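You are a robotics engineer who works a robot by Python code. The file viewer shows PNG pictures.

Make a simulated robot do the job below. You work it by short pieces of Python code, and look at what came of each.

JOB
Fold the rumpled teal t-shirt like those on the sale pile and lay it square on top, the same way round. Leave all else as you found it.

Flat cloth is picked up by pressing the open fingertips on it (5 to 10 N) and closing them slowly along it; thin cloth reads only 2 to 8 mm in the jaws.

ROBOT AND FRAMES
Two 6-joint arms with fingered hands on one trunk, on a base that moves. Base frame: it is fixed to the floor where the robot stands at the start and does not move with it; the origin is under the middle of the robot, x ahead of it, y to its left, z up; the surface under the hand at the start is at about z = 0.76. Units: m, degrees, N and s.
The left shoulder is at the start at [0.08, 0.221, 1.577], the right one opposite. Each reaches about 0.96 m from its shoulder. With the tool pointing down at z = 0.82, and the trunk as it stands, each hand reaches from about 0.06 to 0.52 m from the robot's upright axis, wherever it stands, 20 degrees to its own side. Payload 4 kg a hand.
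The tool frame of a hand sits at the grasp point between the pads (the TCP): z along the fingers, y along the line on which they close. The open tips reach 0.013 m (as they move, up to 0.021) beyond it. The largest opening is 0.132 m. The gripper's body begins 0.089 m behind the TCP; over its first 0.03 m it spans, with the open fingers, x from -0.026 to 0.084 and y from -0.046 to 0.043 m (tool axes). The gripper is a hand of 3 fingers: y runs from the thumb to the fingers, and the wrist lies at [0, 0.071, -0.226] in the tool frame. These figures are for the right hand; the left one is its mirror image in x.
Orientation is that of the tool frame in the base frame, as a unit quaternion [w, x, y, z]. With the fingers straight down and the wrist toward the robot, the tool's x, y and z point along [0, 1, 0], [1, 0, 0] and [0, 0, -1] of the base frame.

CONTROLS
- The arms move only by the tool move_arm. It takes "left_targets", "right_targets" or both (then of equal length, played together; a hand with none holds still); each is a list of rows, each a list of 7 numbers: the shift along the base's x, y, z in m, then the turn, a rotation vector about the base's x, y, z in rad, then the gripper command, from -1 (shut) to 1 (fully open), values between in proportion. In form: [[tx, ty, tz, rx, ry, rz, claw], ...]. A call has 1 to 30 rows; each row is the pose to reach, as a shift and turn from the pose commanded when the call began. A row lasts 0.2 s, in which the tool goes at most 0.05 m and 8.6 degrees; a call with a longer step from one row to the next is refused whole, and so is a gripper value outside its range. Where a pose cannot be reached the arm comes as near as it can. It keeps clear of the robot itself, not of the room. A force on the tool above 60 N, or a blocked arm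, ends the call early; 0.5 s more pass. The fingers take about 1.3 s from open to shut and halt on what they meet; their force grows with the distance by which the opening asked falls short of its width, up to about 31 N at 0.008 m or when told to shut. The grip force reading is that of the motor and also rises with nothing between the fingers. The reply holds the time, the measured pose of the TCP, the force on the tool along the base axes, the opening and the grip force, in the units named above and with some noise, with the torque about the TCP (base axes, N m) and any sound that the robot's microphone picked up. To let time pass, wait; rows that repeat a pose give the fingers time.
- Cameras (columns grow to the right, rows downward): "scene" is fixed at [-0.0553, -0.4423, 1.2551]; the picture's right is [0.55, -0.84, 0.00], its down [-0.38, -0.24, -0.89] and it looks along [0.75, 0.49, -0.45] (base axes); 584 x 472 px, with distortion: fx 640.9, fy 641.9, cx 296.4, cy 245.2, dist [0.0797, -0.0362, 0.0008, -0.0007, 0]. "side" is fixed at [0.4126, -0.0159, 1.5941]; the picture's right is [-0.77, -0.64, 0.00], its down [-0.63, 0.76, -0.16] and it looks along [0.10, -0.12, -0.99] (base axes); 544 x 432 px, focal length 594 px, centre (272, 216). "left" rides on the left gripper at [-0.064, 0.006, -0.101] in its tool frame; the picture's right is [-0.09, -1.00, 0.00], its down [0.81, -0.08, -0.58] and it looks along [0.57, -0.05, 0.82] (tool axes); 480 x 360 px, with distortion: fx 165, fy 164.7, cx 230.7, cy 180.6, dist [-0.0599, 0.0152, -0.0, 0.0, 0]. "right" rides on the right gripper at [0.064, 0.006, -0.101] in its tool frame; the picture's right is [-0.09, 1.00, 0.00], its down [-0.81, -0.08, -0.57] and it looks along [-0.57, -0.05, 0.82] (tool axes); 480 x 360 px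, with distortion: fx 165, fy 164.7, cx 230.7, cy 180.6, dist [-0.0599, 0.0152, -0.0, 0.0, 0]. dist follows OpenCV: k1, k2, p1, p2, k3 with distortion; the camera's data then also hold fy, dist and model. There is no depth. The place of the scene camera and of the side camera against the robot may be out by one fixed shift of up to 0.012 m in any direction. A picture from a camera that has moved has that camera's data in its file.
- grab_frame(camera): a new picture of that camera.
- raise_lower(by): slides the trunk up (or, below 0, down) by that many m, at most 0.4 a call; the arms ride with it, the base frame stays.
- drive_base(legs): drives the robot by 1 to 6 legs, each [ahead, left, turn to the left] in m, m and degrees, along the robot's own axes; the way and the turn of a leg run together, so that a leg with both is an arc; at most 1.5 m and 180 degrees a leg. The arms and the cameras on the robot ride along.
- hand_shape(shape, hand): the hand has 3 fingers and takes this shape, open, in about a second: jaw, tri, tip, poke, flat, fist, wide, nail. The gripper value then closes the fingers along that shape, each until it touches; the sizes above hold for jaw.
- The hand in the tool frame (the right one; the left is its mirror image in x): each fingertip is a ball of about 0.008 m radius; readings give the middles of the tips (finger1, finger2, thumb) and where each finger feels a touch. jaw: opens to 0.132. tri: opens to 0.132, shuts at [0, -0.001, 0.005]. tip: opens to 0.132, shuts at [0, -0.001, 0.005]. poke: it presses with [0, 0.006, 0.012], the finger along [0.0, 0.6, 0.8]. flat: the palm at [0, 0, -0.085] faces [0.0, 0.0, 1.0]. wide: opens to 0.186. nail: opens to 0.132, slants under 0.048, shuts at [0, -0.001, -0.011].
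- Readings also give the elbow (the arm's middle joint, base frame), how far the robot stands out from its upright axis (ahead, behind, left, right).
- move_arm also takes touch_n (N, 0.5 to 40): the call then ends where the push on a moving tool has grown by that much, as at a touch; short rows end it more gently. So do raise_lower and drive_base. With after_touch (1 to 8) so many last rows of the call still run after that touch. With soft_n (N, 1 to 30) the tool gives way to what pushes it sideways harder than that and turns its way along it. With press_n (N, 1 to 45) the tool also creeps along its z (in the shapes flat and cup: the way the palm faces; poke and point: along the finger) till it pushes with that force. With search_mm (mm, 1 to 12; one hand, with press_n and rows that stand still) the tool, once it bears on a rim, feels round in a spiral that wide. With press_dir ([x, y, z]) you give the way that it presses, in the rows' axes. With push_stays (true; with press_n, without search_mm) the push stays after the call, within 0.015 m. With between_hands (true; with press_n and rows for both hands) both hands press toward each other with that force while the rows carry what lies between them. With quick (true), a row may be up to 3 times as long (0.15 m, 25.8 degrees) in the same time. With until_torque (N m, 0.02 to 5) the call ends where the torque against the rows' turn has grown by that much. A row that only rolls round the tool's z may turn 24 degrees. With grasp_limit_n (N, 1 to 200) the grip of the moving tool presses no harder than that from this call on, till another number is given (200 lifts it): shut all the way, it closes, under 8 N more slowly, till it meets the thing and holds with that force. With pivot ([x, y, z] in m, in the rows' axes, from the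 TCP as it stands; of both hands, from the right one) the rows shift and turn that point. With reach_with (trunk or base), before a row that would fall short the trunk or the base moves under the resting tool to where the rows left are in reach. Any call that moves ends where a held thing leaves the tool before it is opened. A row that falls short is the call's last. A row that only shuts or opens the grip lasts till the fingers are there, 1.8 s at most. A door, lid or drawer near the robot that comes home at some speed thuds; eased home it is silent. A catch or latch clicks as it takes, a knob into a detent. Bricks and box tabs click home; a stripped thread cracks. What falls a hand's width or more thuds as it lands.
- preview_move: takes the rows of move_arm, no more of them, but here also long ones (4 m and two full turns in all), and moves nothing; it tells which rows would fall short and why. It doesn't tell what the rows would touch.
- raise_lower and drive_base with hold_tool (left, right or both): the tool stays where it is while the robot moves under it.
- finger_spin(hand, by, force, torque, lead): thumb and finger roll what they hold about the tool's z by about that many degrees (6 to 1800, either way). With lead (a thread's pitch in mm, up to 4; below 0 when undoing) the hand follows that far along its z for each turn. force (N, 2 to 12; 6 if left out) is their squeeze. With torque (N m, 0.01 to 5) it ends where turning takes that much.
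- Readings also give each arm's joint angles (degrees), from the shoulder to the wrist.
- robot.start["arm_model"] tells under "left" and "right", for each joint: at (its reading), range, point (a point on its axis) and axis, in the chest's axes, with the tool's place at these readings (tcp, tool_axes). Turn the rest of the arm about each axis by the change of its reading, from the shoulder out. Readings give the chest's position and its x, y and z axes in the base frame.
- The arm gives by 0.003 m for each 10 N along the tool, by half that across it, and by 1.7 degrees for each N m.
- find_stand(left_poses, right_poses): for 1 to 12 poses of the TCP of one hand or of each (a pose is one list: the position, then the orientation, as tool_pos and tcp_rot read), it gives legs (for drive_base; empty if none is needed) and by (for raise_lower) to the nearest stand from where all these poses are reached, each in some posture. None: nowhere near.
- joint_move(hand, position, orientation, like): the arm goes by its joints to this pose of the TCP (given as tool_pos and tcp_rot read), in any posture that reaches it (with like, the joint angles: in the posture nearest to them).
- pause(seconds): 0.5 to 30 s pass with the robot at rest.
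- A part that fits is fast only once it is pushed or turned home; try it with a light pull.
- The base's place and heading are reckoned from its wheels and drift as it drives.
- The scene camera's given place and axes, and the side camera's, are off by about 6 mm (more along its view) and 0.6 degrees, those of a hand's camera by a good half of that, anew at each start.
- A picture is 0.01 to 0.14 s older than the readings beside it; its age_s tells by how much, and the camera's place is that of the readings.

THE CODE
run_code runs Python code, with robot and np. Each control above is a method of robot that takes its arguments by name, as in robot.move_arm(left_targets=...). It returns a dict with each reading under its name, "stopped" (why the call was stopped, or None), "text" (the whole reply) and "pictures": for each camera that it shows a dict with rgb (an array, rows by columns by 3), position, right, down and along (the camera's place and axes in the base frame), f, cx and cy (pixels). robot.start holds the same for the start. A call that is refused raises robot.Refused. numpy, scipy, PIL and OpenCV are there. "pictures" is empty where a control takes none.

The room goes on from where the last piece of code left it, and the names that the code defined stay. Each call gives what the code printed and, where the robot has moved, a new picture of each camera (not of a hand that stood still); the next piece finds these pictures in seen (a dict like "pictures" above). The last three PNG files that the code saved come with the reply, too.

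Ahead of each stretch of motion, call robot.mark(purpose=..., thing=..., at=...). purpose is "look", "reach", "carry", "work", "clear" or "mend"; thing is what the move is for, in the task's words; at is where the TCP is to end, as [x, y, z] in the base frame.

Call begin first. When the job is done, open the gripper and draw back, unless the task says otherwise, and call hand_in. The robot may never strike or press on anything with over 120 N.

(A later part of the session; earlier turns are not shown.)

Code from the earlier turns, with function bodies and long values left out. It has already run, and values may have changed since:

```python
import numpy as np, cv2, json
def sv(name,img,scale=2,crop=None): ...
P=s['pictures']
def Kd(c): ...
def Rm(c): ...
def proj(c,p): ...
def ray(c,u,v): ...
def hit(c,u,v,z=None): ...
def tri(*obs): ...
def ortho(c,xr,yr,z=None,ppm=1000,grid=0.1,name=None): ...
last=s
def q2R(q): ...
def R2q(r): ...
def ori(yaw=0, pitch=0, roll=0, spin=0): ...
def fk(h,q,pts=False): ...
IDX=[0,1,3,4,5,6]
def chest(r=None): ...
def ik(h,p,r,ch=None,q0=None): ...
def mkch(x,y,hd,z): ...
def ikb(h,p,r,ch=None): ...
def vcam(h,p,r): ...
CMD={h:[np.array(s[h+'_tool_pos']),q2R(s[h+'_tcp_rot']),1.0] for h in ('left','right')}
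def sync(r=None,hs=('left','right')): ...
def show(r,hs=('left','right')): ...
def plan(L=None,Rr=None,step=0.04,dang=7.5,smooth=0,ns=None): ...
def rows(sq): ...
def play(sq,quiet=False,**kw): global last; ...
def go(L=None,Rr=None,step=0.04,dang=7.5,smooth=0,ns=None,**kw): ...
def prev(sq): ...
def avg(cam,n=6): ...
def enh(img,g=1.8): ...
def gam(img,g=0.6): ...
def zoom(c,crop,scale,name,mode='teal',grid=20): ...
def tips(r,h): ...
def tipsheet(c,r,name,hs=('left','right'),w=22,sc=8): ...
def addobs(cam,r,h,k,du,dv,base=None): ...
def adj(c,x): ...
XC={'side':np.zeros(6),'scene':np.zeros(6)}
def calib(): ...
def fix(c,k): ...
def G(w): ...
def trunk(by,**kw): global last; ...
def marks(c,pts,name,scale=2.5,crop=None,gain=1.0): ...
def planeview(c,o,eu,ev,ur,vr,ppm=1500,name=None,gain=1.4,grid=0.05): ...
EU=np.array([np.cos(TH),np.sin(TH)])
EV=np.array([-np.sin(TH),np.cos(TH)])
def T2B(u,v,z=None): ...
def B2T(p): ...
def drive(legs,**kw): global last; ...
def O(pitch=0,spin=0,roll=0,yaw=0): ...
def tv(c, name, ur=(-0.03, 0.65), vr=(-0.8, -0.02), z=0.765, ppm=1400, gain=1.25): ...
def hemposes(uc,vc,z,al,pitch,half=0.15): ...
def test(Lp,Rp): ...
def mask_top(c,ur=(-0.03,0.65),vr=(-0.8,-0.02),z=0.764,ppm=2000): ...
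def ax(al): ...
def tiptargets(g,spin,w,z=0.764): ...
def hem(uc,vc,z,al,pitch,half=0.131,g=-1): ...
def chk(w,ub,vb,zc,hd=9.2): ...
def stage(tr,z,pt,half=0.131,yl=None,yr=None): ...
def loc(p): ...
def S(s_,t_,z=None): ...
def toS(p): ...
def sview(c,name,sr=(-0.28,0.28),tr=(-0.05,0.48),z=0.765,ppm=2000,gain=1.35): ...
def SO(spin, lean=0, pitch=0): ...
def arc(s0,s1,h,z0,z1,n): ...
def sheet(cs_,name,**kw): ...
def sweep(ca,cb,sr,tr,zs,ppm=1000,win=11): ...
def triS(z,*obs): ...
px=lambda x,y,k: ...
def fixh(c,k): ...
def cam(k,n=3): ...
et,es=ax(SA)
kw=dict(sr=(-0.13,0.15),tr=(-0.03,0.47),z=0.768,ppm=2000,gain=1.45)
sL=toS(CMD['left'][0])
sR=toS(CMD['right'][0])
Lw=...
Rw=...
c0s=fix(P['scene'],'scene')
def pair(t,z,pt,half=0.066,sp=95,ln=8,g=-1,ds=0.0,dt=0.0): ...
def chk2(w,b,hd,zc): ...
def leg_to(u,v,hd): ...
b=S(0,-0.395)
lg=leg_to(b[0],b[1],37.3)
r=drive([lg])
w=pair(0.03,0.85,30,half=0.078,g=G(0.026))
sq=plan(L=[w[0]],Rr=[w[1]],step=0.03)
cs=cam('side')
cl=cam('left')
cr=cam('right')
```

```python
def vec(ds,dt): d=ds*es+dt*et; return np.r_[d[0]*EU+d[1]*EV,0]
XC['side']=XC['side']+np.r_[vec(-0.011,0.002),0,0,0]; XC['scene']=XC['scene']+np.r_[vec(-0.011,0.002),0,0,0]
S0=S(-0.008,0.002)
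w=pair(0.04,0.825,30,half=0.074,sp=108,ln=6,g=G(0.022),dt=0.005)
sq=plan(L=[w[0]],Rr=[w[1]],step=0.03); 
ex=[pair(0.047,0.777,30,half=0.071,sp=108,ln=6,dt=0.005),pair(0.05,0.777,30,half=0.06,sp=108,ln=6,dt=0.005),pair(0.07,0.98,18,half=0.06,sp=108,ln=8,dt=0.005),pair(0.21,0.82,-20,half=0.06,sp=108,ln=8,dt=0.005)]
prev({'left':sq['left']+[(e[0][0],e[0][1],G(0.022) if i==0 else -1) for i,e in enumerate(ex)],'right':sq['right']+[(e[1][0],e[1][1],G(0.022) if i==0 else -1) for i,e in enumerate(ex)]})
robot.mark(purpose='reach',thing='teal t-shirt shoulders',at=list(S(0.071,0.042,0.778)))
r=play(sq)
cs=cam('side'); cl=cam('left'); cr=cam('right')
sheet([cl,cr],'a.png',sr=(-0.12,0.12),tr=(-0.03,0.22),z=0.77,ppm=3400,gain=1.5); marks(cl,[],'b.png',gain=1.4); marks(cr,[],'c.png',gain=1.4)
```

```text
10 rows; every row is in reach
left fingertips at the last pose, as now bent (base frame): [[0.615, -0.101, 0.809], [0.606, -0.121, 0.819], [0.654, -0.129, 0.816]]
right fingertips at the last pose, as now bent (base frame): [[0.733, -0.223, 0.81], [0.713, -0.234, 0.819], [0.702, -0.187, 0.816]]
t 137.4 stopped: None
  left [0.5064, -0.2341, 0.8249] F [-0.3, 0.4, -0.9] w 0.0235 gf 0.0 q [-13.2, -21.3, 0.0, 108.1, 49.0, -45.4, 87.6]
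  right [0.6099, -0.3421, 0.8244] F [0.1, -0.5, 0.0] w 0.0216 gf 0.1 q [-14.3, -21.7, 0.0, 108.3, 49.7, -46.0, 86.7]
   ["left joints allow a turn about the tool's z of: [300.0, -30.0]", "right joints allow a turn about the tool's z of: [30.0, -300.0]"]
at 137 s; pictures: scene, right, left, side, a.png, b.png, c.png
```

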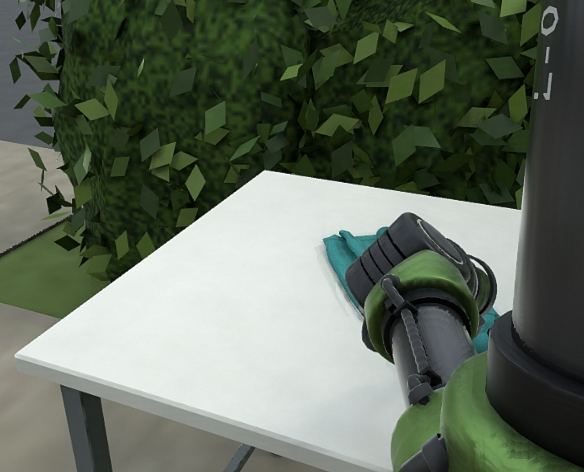

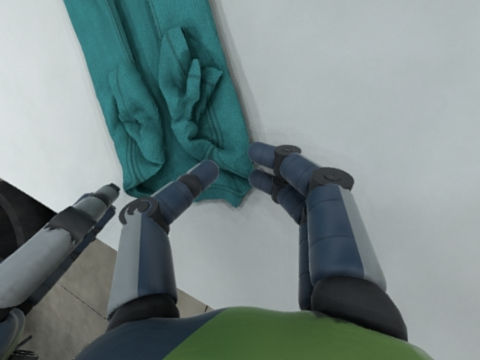

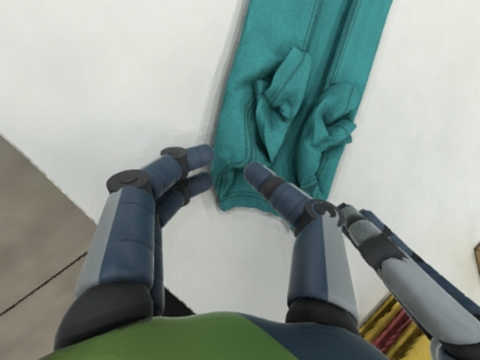

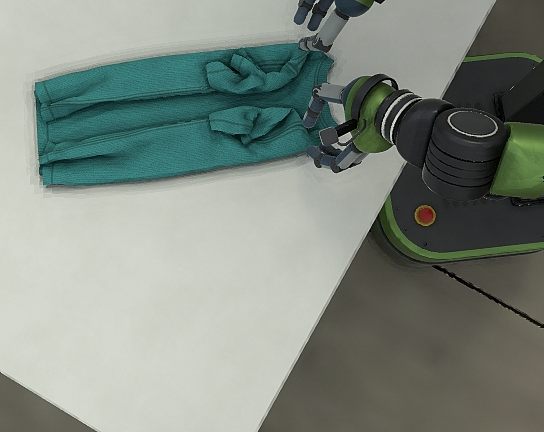

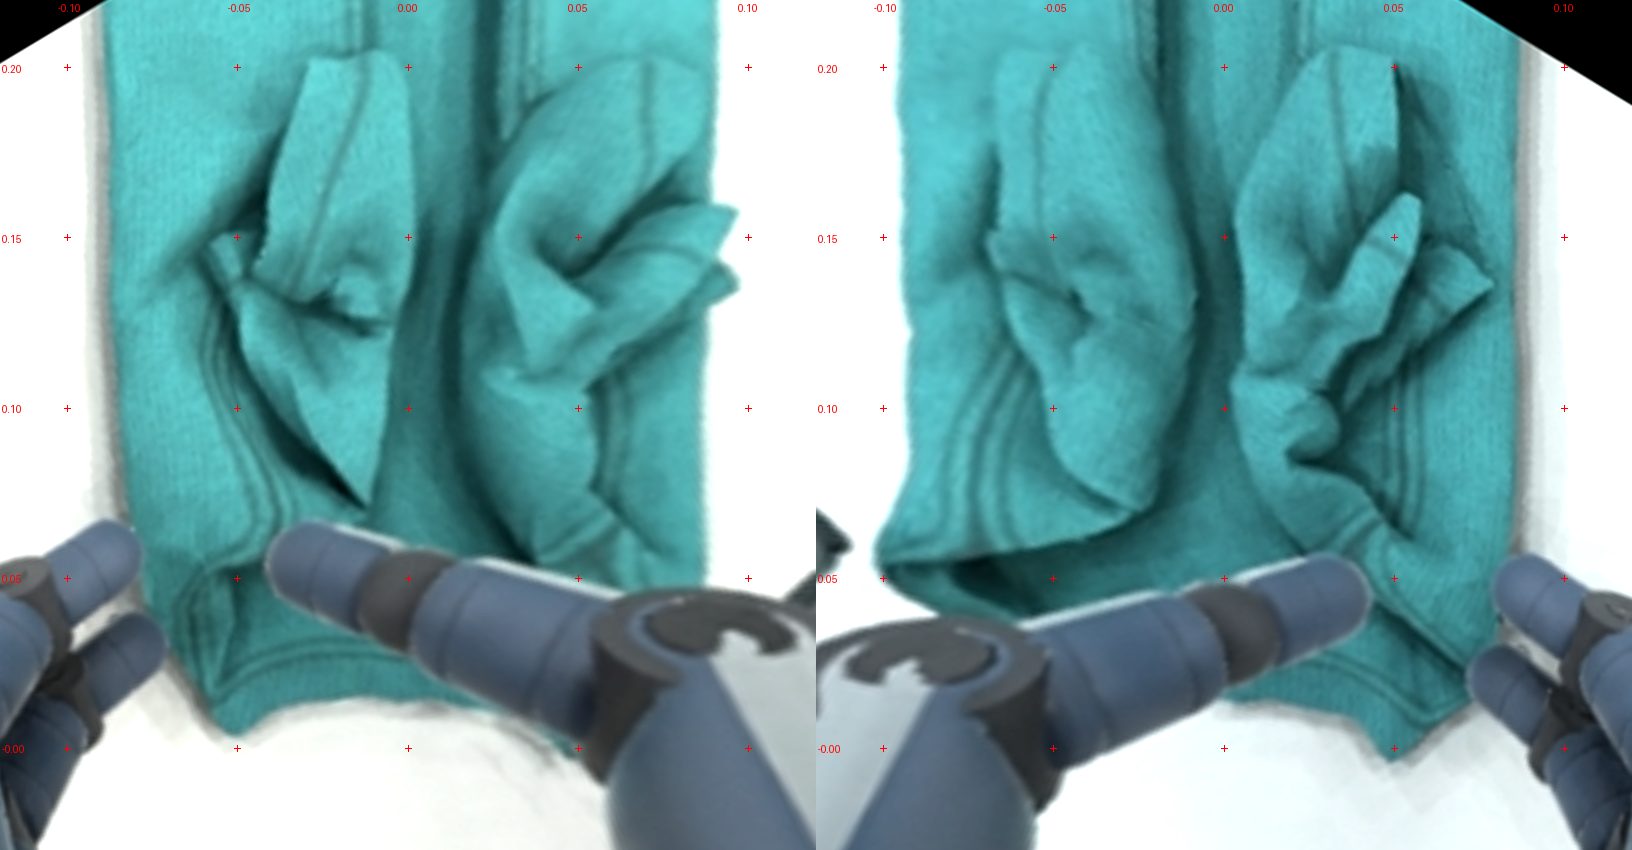

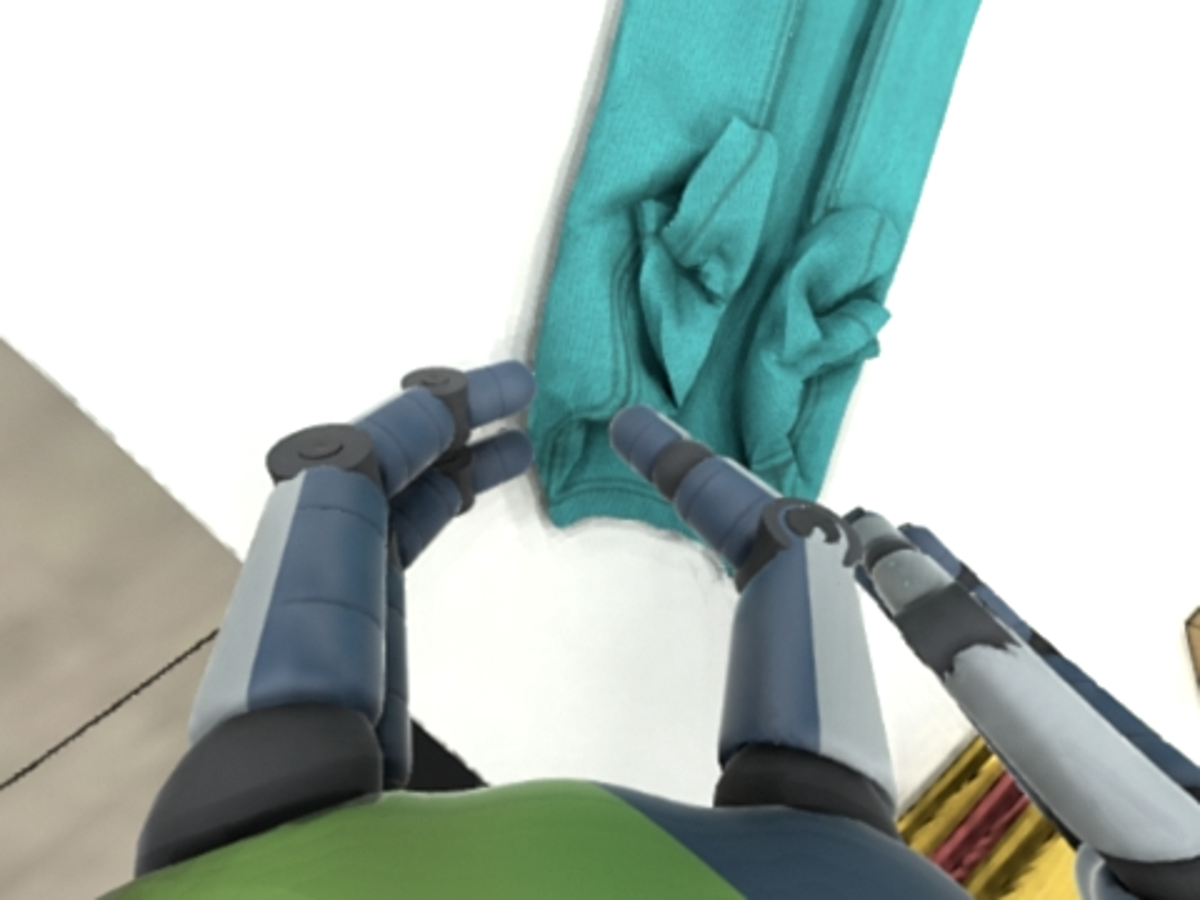

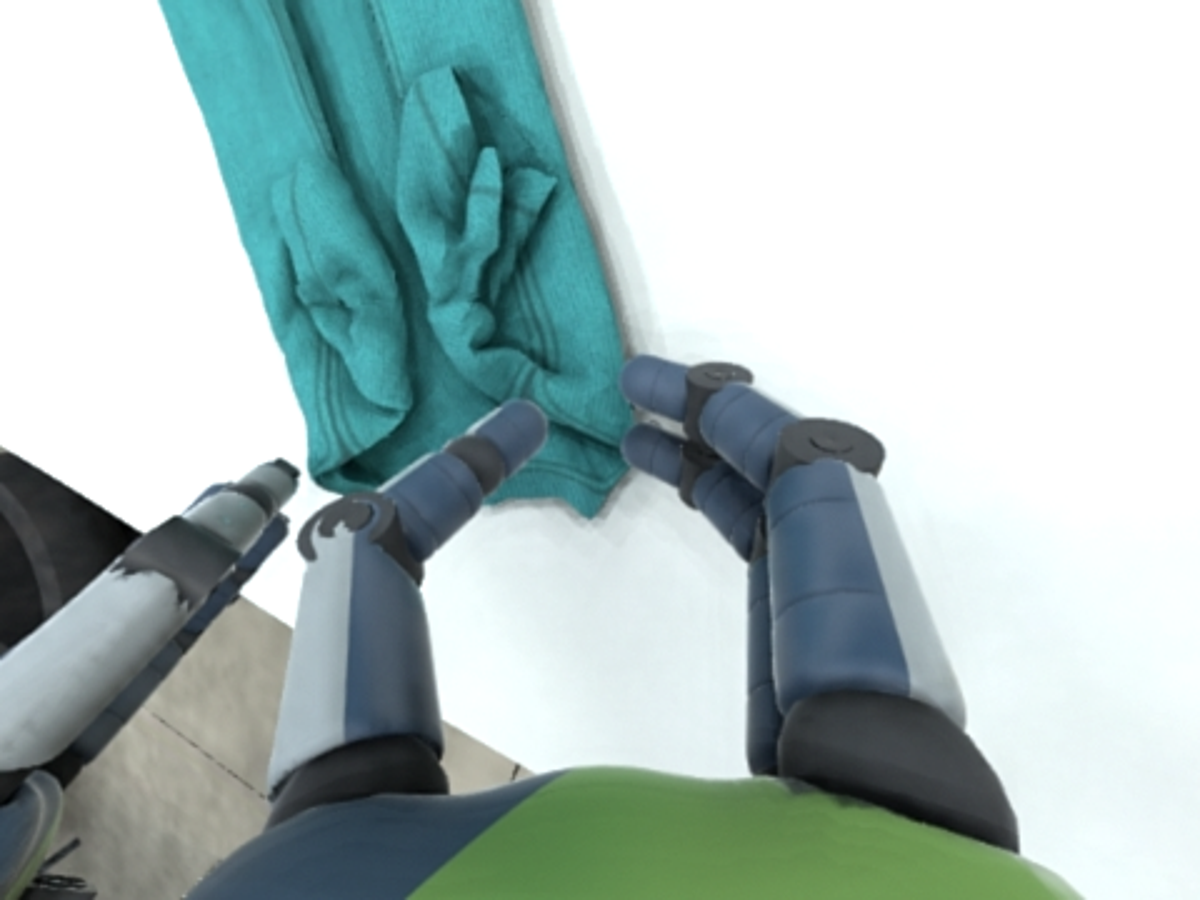

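```python
def pr(sl,tl,sr_,tr_,z,pt,sp=92,ln=0,g=-1): return (S(sl,tl,z),SO(sp,-ln,pt),g),(S(sr_,tr_,z),SO(-sp,ln,pt),g)
w=pr(-0.069,0.064,0.072,0.055,0.785,25,g=G(0.022))
w2=pr(-0.060,0.064,0.063,0.055,0.779,25)
w3=pr(-0.060,0.0,0.063,-0.009,0.94,35,sp=98,ln=4)
w4=pr(-0.060,0.2,0.063,0.191,0.82,-24,sp=108,ln=6)
prev({'left':[w[0],w2[0],w3[0],w4[0]],'right':[w[1],w2[1],w3[1],w4[1]]})
```

```text
4 rows; every row is in reach
left fingertips at the last pose, as now bent (base frame): [[0.608, -0.113, 0.811], [0.599, -0.133, 0.821], [0.639, -0.139, 0.815]]
right fingertips at the last pose, as now bent (base frame): [[0.723, -0.232, 0.81], [0.704, -0.243, 0.82], [0.696, -0.203, 0.815]]
at 137 s; pictures: scene, side
```

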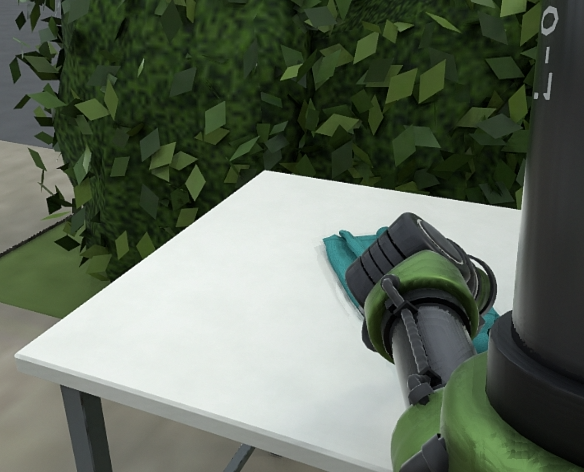

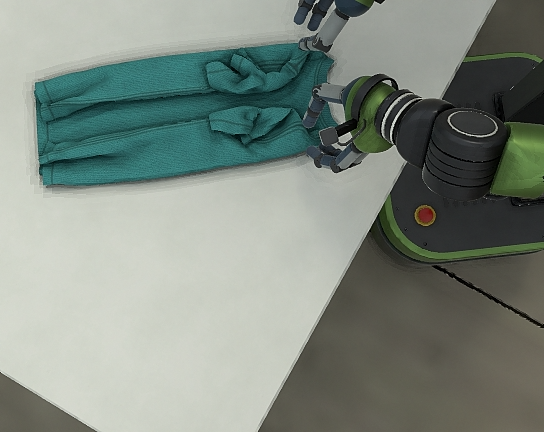

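```python
wa=pr(-0.070,0.060,0.073,0.052,0.805,25,g=G(0.022))
r=go(L=[wa[0],w[0]],Rr=[wa[1],w[1]],step=0.012)
robot.mark(purpose='work',thing='teal t-shirt shoulders: pinch',at=list(w2[1][0]))
cL=(S(-0.061,0.064,0.785),None,-1); cR=(S(0.064,0.055,0.785),None,-1)
r=go(L=[(None,None,None),cL,(None,None,-1)],Rr=[(None,None,None),cR,(None,None,-1)],ns=[1,5,2],press_n=6,press_dir=[0,0,-1])
print(toS(r['left_tool_pos']),toS(r['right_tool_pos']),tips(r,'left')[:,2],tips(r,'right')[:,2])
cl=cam('left'); cr=cam('right')
marks(cl,[],'a.png',4,(110,40,400,260),gain=1.5); marks(cr,[],'b.png',4,(70,40,360,260),gain=1.5)
```

```text
t 139.0 stopped: None
  left [0.5244, -0.2228, 0.7856] F [-0.3, -0.2, 0.1] w 0.0234 gf 0.1 q [-15.3, -12.8, 0.0, 99.1, 38.8, -56.4, 85.9]
  right [0.6199, -0.3259, 0.785] F [-0.1, 0.1, 0.4] w 0.0216 gf 0.0 q [-16.5, -13.3, 0.0, 99.5, 38.8, -56.9, 85.3]
   ["left joints allow a turn about the tool's z of: [290.0, -40.0]", "right joints allow a turn about the tool's z of: [40.0, -290.0]"]
  [left off by 0.0078]
  [right off by 0.0087]
t 140.8 stopped: None
  left [0.5298, -0.2291, 0.7772] F [-2.1, 2.1, 6.1] w 0.0119 gf 31.0 q [-16.8, -12.2, 0.0, 97.2, 38.6, -54.3, 86.2]
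  right [0.6158, -0.3203, 0.7763] F [1.3, -2.5, 6.6] w 0.0096 gf 30.6 q [-17.9, -12.6, 0.0, 97.5, 38.6, -54.9, 85.6]
   ["left joints allow a turn about the tool's z of: [290.0, -40.0]", "right joints allow a turn about the tool's z of: [40.0, -290.0]"]
[-0.06089191  0.06403106] [0.0641589  0.05532858] [0.7809761  0.76972277 0.77883892] [0.77974368 0.76917351 0.77722317]
at 141 s; pictures: scene, right, left, side, a.png, b.png
```

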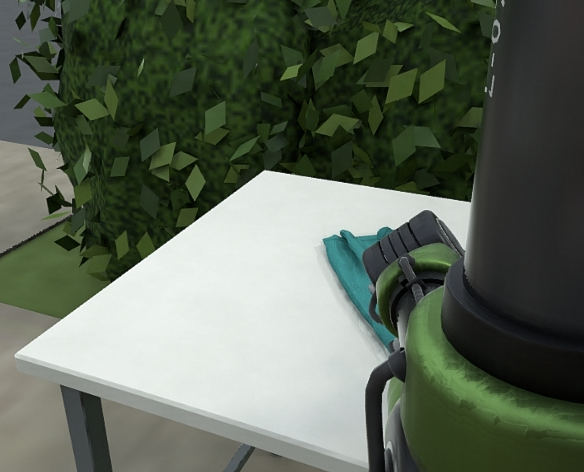

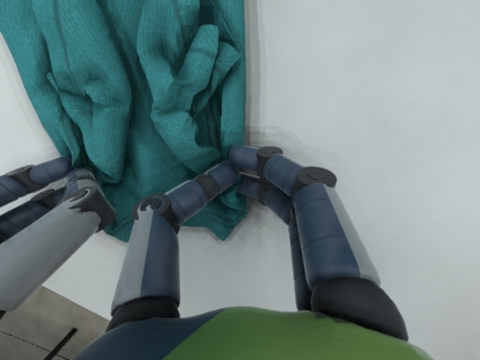

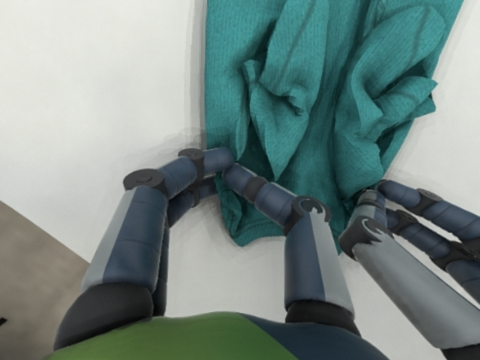

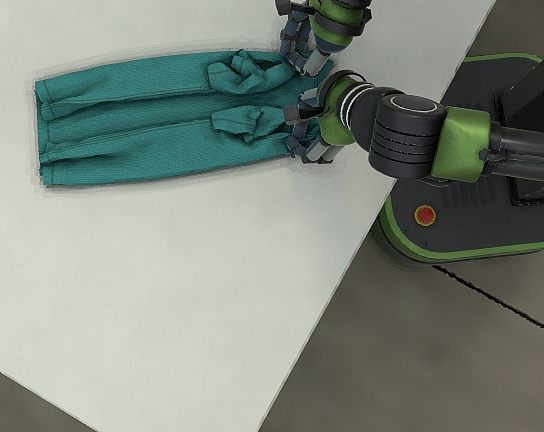

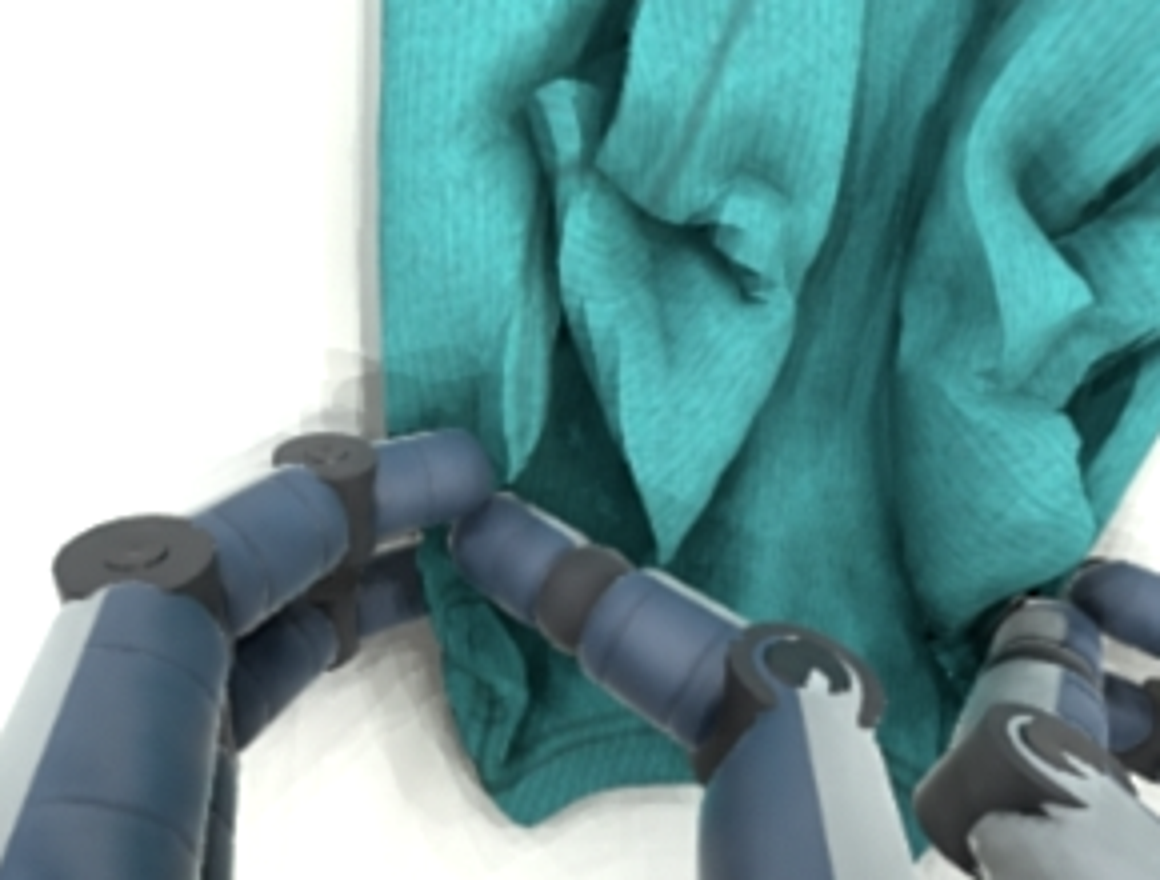

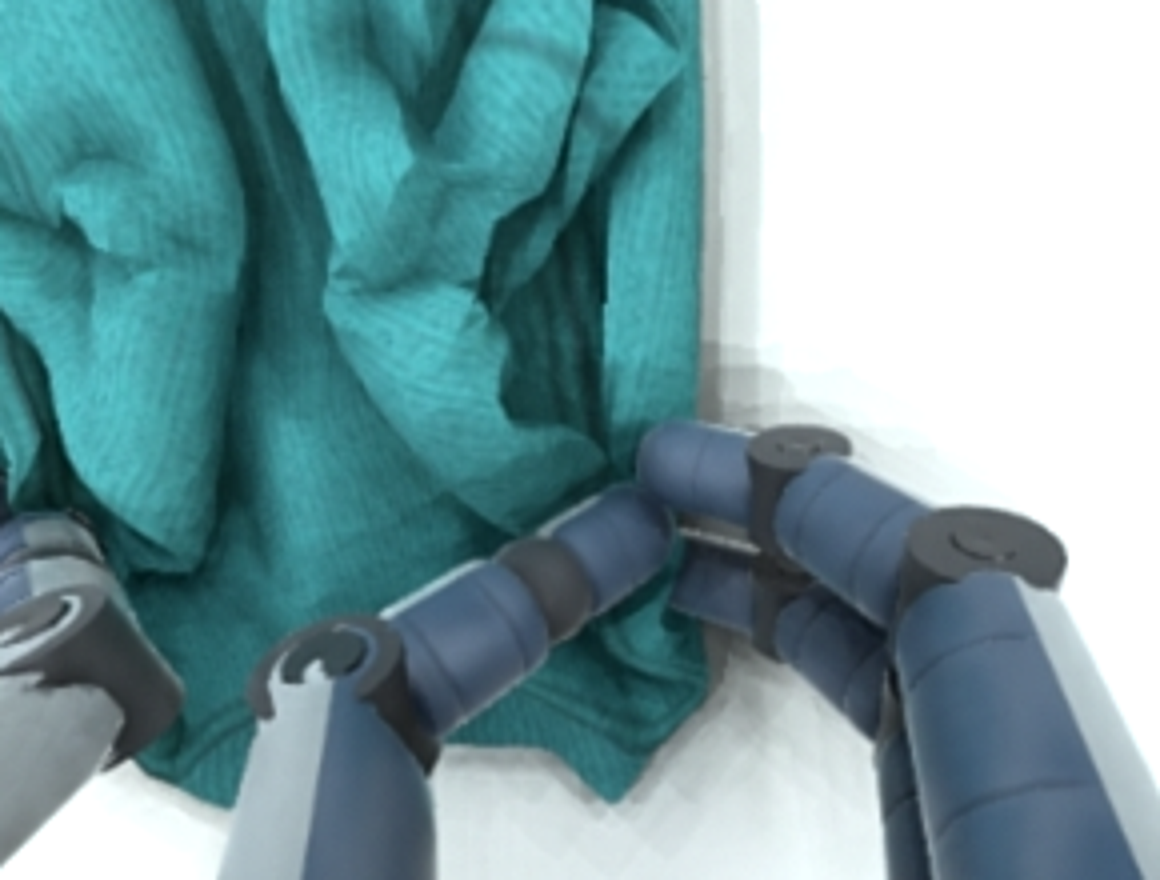

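```python
W=[pr(-0.063,0.058,0.066,0.049,0.81,27,sp=94,ln=1),pr(-0.067,0.02,0.070,0.011,0.89,32,sp=97,ln=3),pr(-0.067,0.0,0.070,-0.009,0.945,35,sp=98,ln=4)]
sq=plan(L=[w[0] for w in W],Rr=[w[1] for w in W],step=0.018,smooth=1)
robot.mark(purpose='work',thing='teal t-shirt: fold it in half',at=list(S(0.07,0.19,0.82)))
r=play(sq)
cs=cam('side'); cl=cam('left'); cr=cam('right')
sheet([cs,cl,cr],'a.png',sr=(-0.14,0.14),tr=(-0.05,0.35),z=0.766,ppm=2000,gain=1.5); marks(cl,[],'b.png',gain=1.5); marks(cr,[],'c.png',gain=1.5)
```

```text
t 144.3 stopped: None
  left [0.481, -0.2711, 0.9411] F [-0.4, -0.9, 0.5] w 0.0061 gf 13.6 q [-19.8, -29.2, 0.0, 132.0, 35.0, -55.8, 97.0]
  right [0.5758, -0.3719, 0.9429] F [0.4, -0.2, -1.3] w 0.0062 gf 13.7 q [-20.1, -29.6, 0.0, 132.6, 36.2, -57.2, 95.4]
   ["left joints allow a turn about the tool's z of: [80.0, -30.0]", "right joints allow a turn about the tool's z of: [30.0, -80.0]"]
at 147 s; pictures: scene, right, left, side, a.png, b.png, c.png
```

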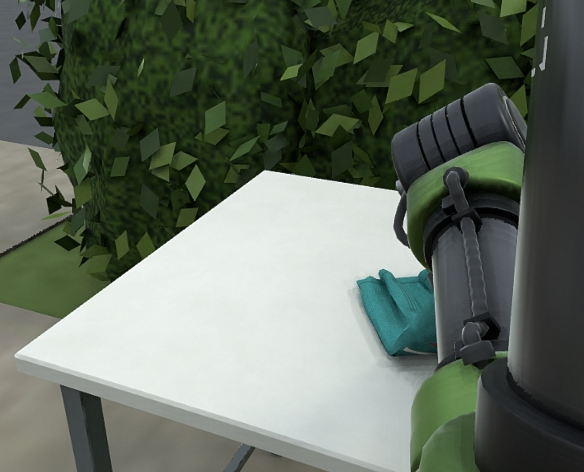

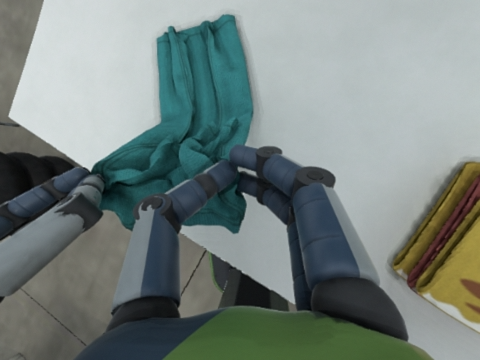

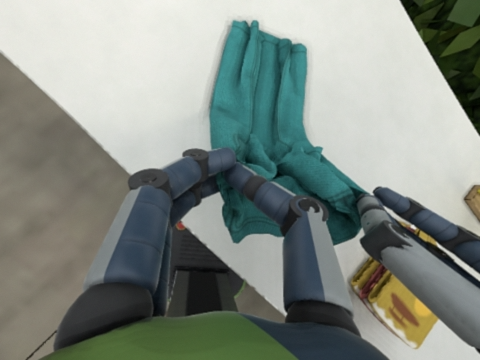

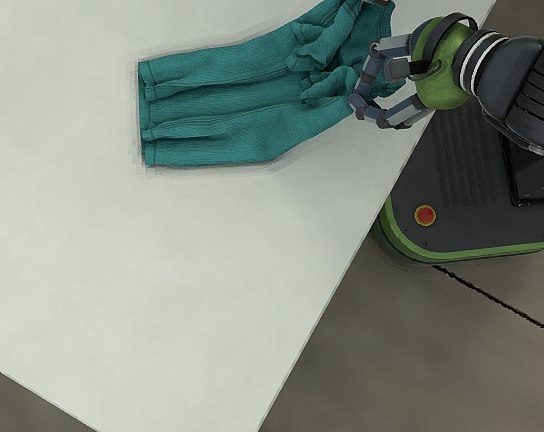

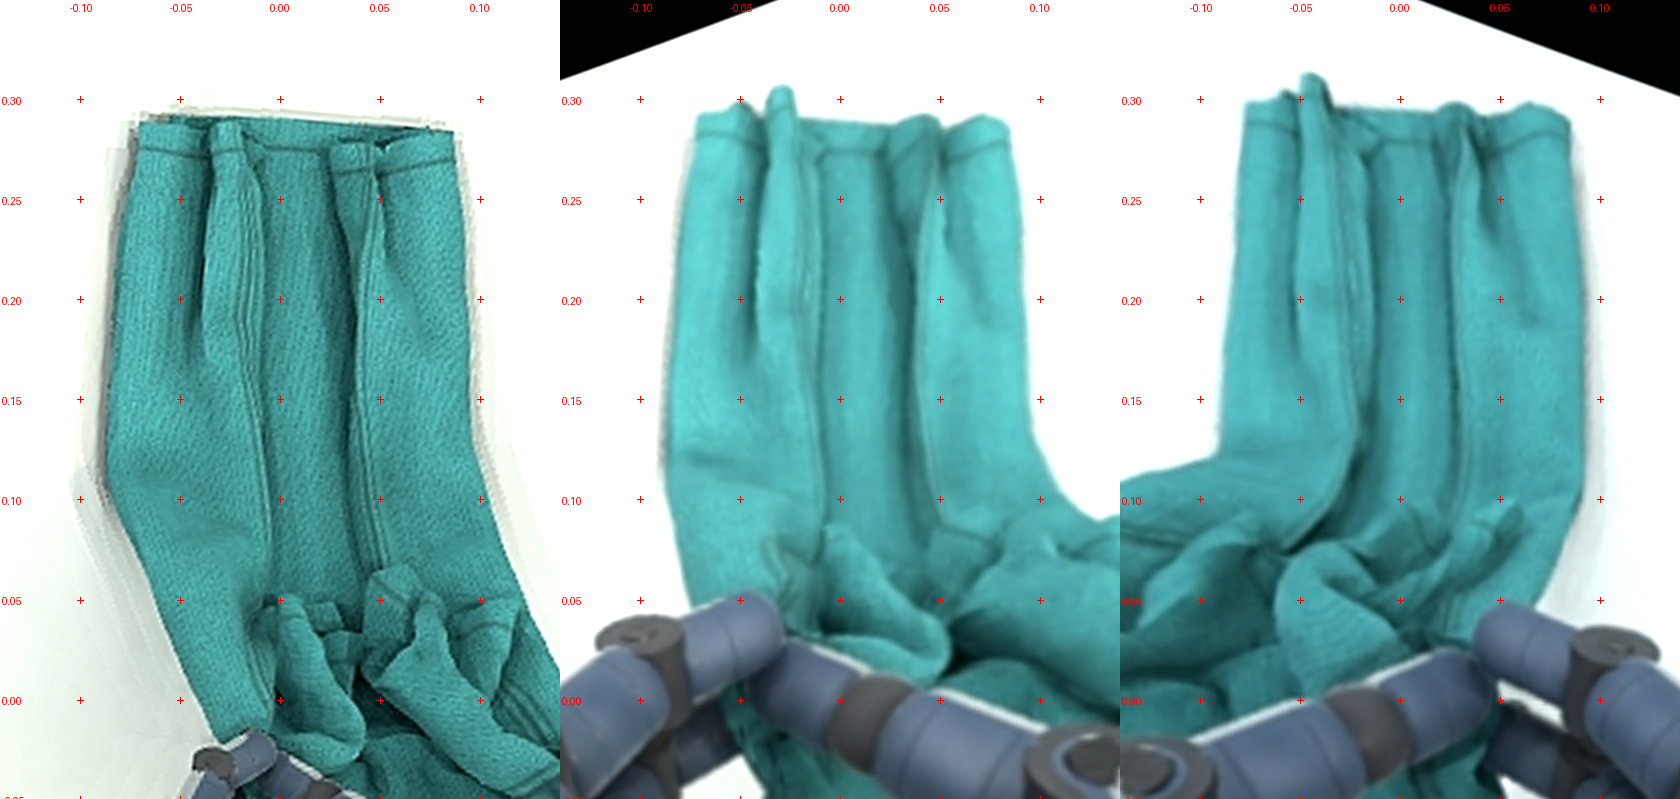

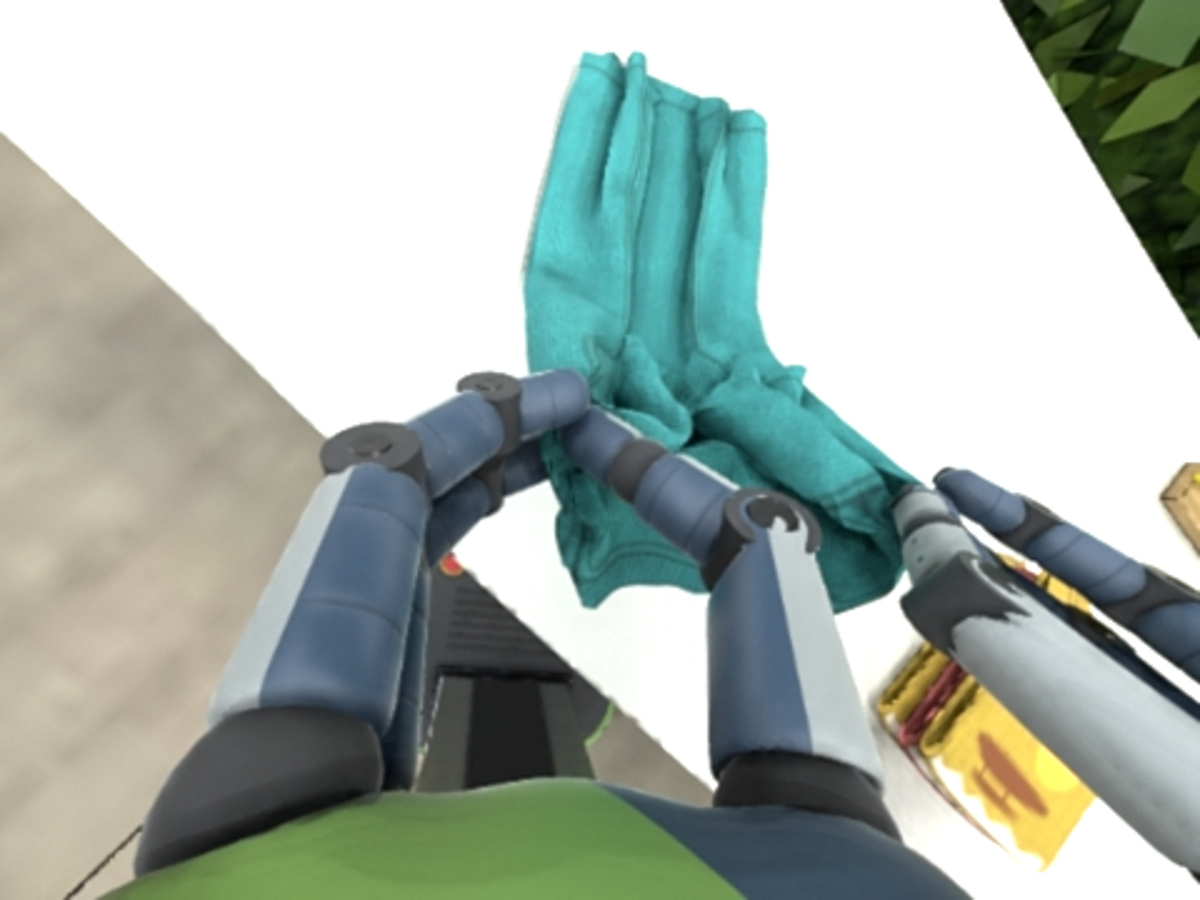

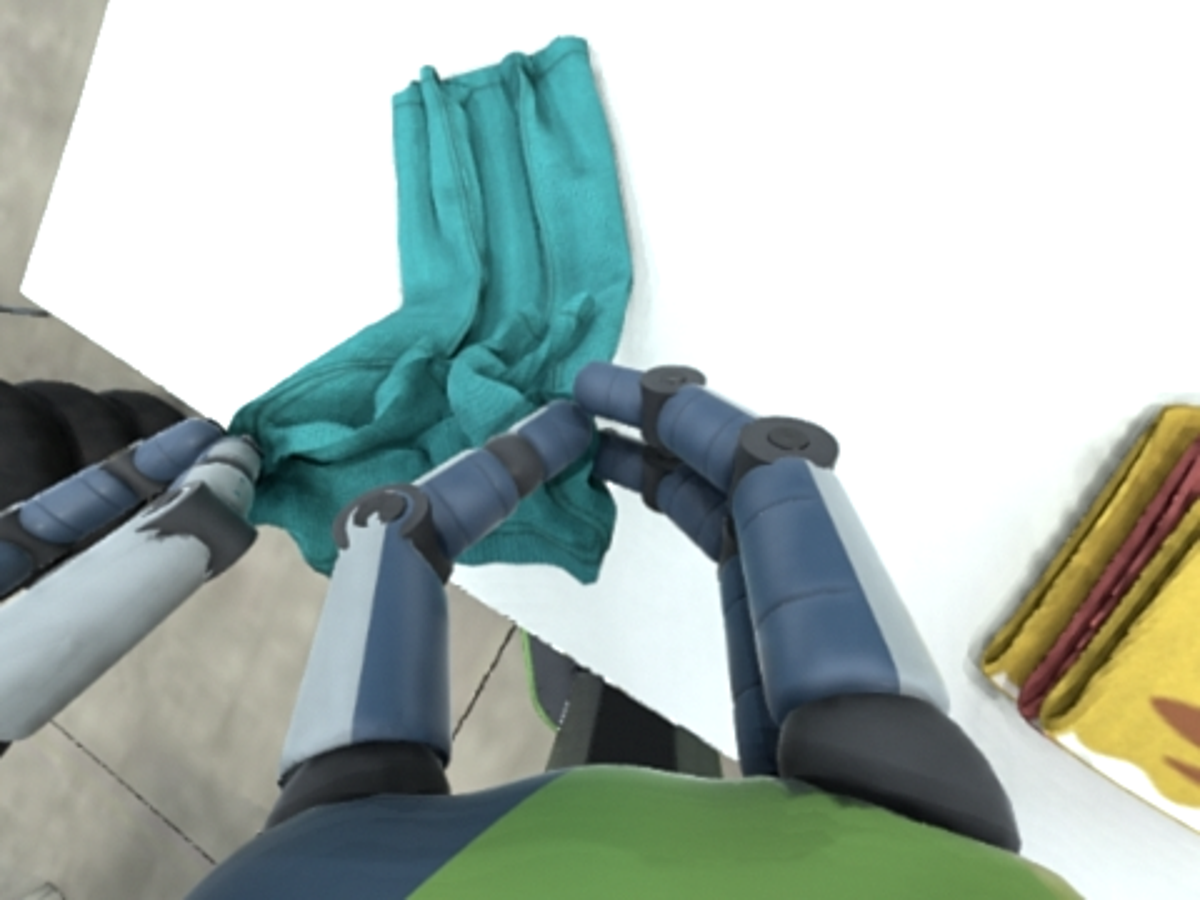

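```python
for nm,a,b in (('neckL',(237,242),(131,230)),('neckR',(335,245),(235,233))):
    p,e=tri((cl,*a),(cr,*b)); print(nm,toS(p).round(3),p[2],e)
print(toS(last['left_tool_pos']),toS(last['right_tool_pos']),last['left_fingertips'],last['right_fingertips'])
print(last['text'])
zoom(cs,(260,0,440,170),6,'a.png'); marks(cl,[],'b.png',6,(180,120,380,260),gain=1.8); marks(cr,[],'c.png',6,(70,120,270,260),gain=1.8)
```

```text
neckL [-0.048 -0.054] 0.9226 [0.004, 0.004]
neckR [ 0.06  -0.059] 0.9194 [0.0026, 0.0026]
[-6.82730405e-02  7.04568073e-05] [ 0.06975536 -0.0097194 ] [[-0.0118, 0.0031, 0.0017], [0.0121, 0.0093, 0.0043], [-0.0001, -0.0051, 0.0012]] [[0.012, 0.0064, 0.0029], [-0.0121, 0.0061, 0.0033], [0.0003, -0.0068, 0.001]]
time: 144.3
left_tool_pos: [0.481, -0.2711, 0.9411]
left_tcp_rot: [0.294, -0.431, 0.85, 0.067]
left_force: [-0.4, -0.9, 0.5]
left_moment: [0.0, 0.01, 0.03]
left_grip_width: 0.0061
left_finger_force: 13.6
left_shape: jaw
left_fingertips: [[-0.0118, 0.0031, 0.0017], [0.0121, 0.0093, 0.0043], [-0.0001, -0.0051, 0.0012]]
left_joint angles: [-19.8, -29.2, 0.0, 132.0, 35.0, -55.8, 97.0]
left_elbow: [0.0207, -0.4655, 1.0791]
right_tool_pos: [0.5758, -0.3719, 0.9429]
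right_tcp_rot: [-0.17, 0.894, 0.333, 0.248]
right_force: [0.4, -0.2, -1.3]
right_moment: [-0.01, 0.0, -0.03]
right_grip_width: 0.0062
right_finger_force: 13.7
right_shape: jaw
right_fingertips: [[0.012, 0.0064, 0.0029], [-0.0121, 0.0061, 0.0033], [0.0003, -0.0068, 0.001]]
right_joint angles: [-20.1, -29.6, 0.0, 132.6, 36.2, -57.2, 95.4]
right_elbow: [0.4102, -0.8386, 1.0793]
left joints allow a turn about the tool's z of: [80.0, -30.0]
right joints allow a turn about the tool's z of: [30.0, -80.0]
trunk travel left (down, up): [-0.675, 0.165]
robot x, y, heading: [0.2566, -0.6095, 46.5]
stands out: [0.42, 0.29, 0.337, 0.339]
chest position: [0.2574, -0.6076, 1.4229]
chest axes: [[0.6919, 0.722, -0.0006], [-0.722, 0.6919, 0.0], [0.0004, 0.0004, 1.0]]
at 147 s; pictures: a.png, b.png, c.png
```

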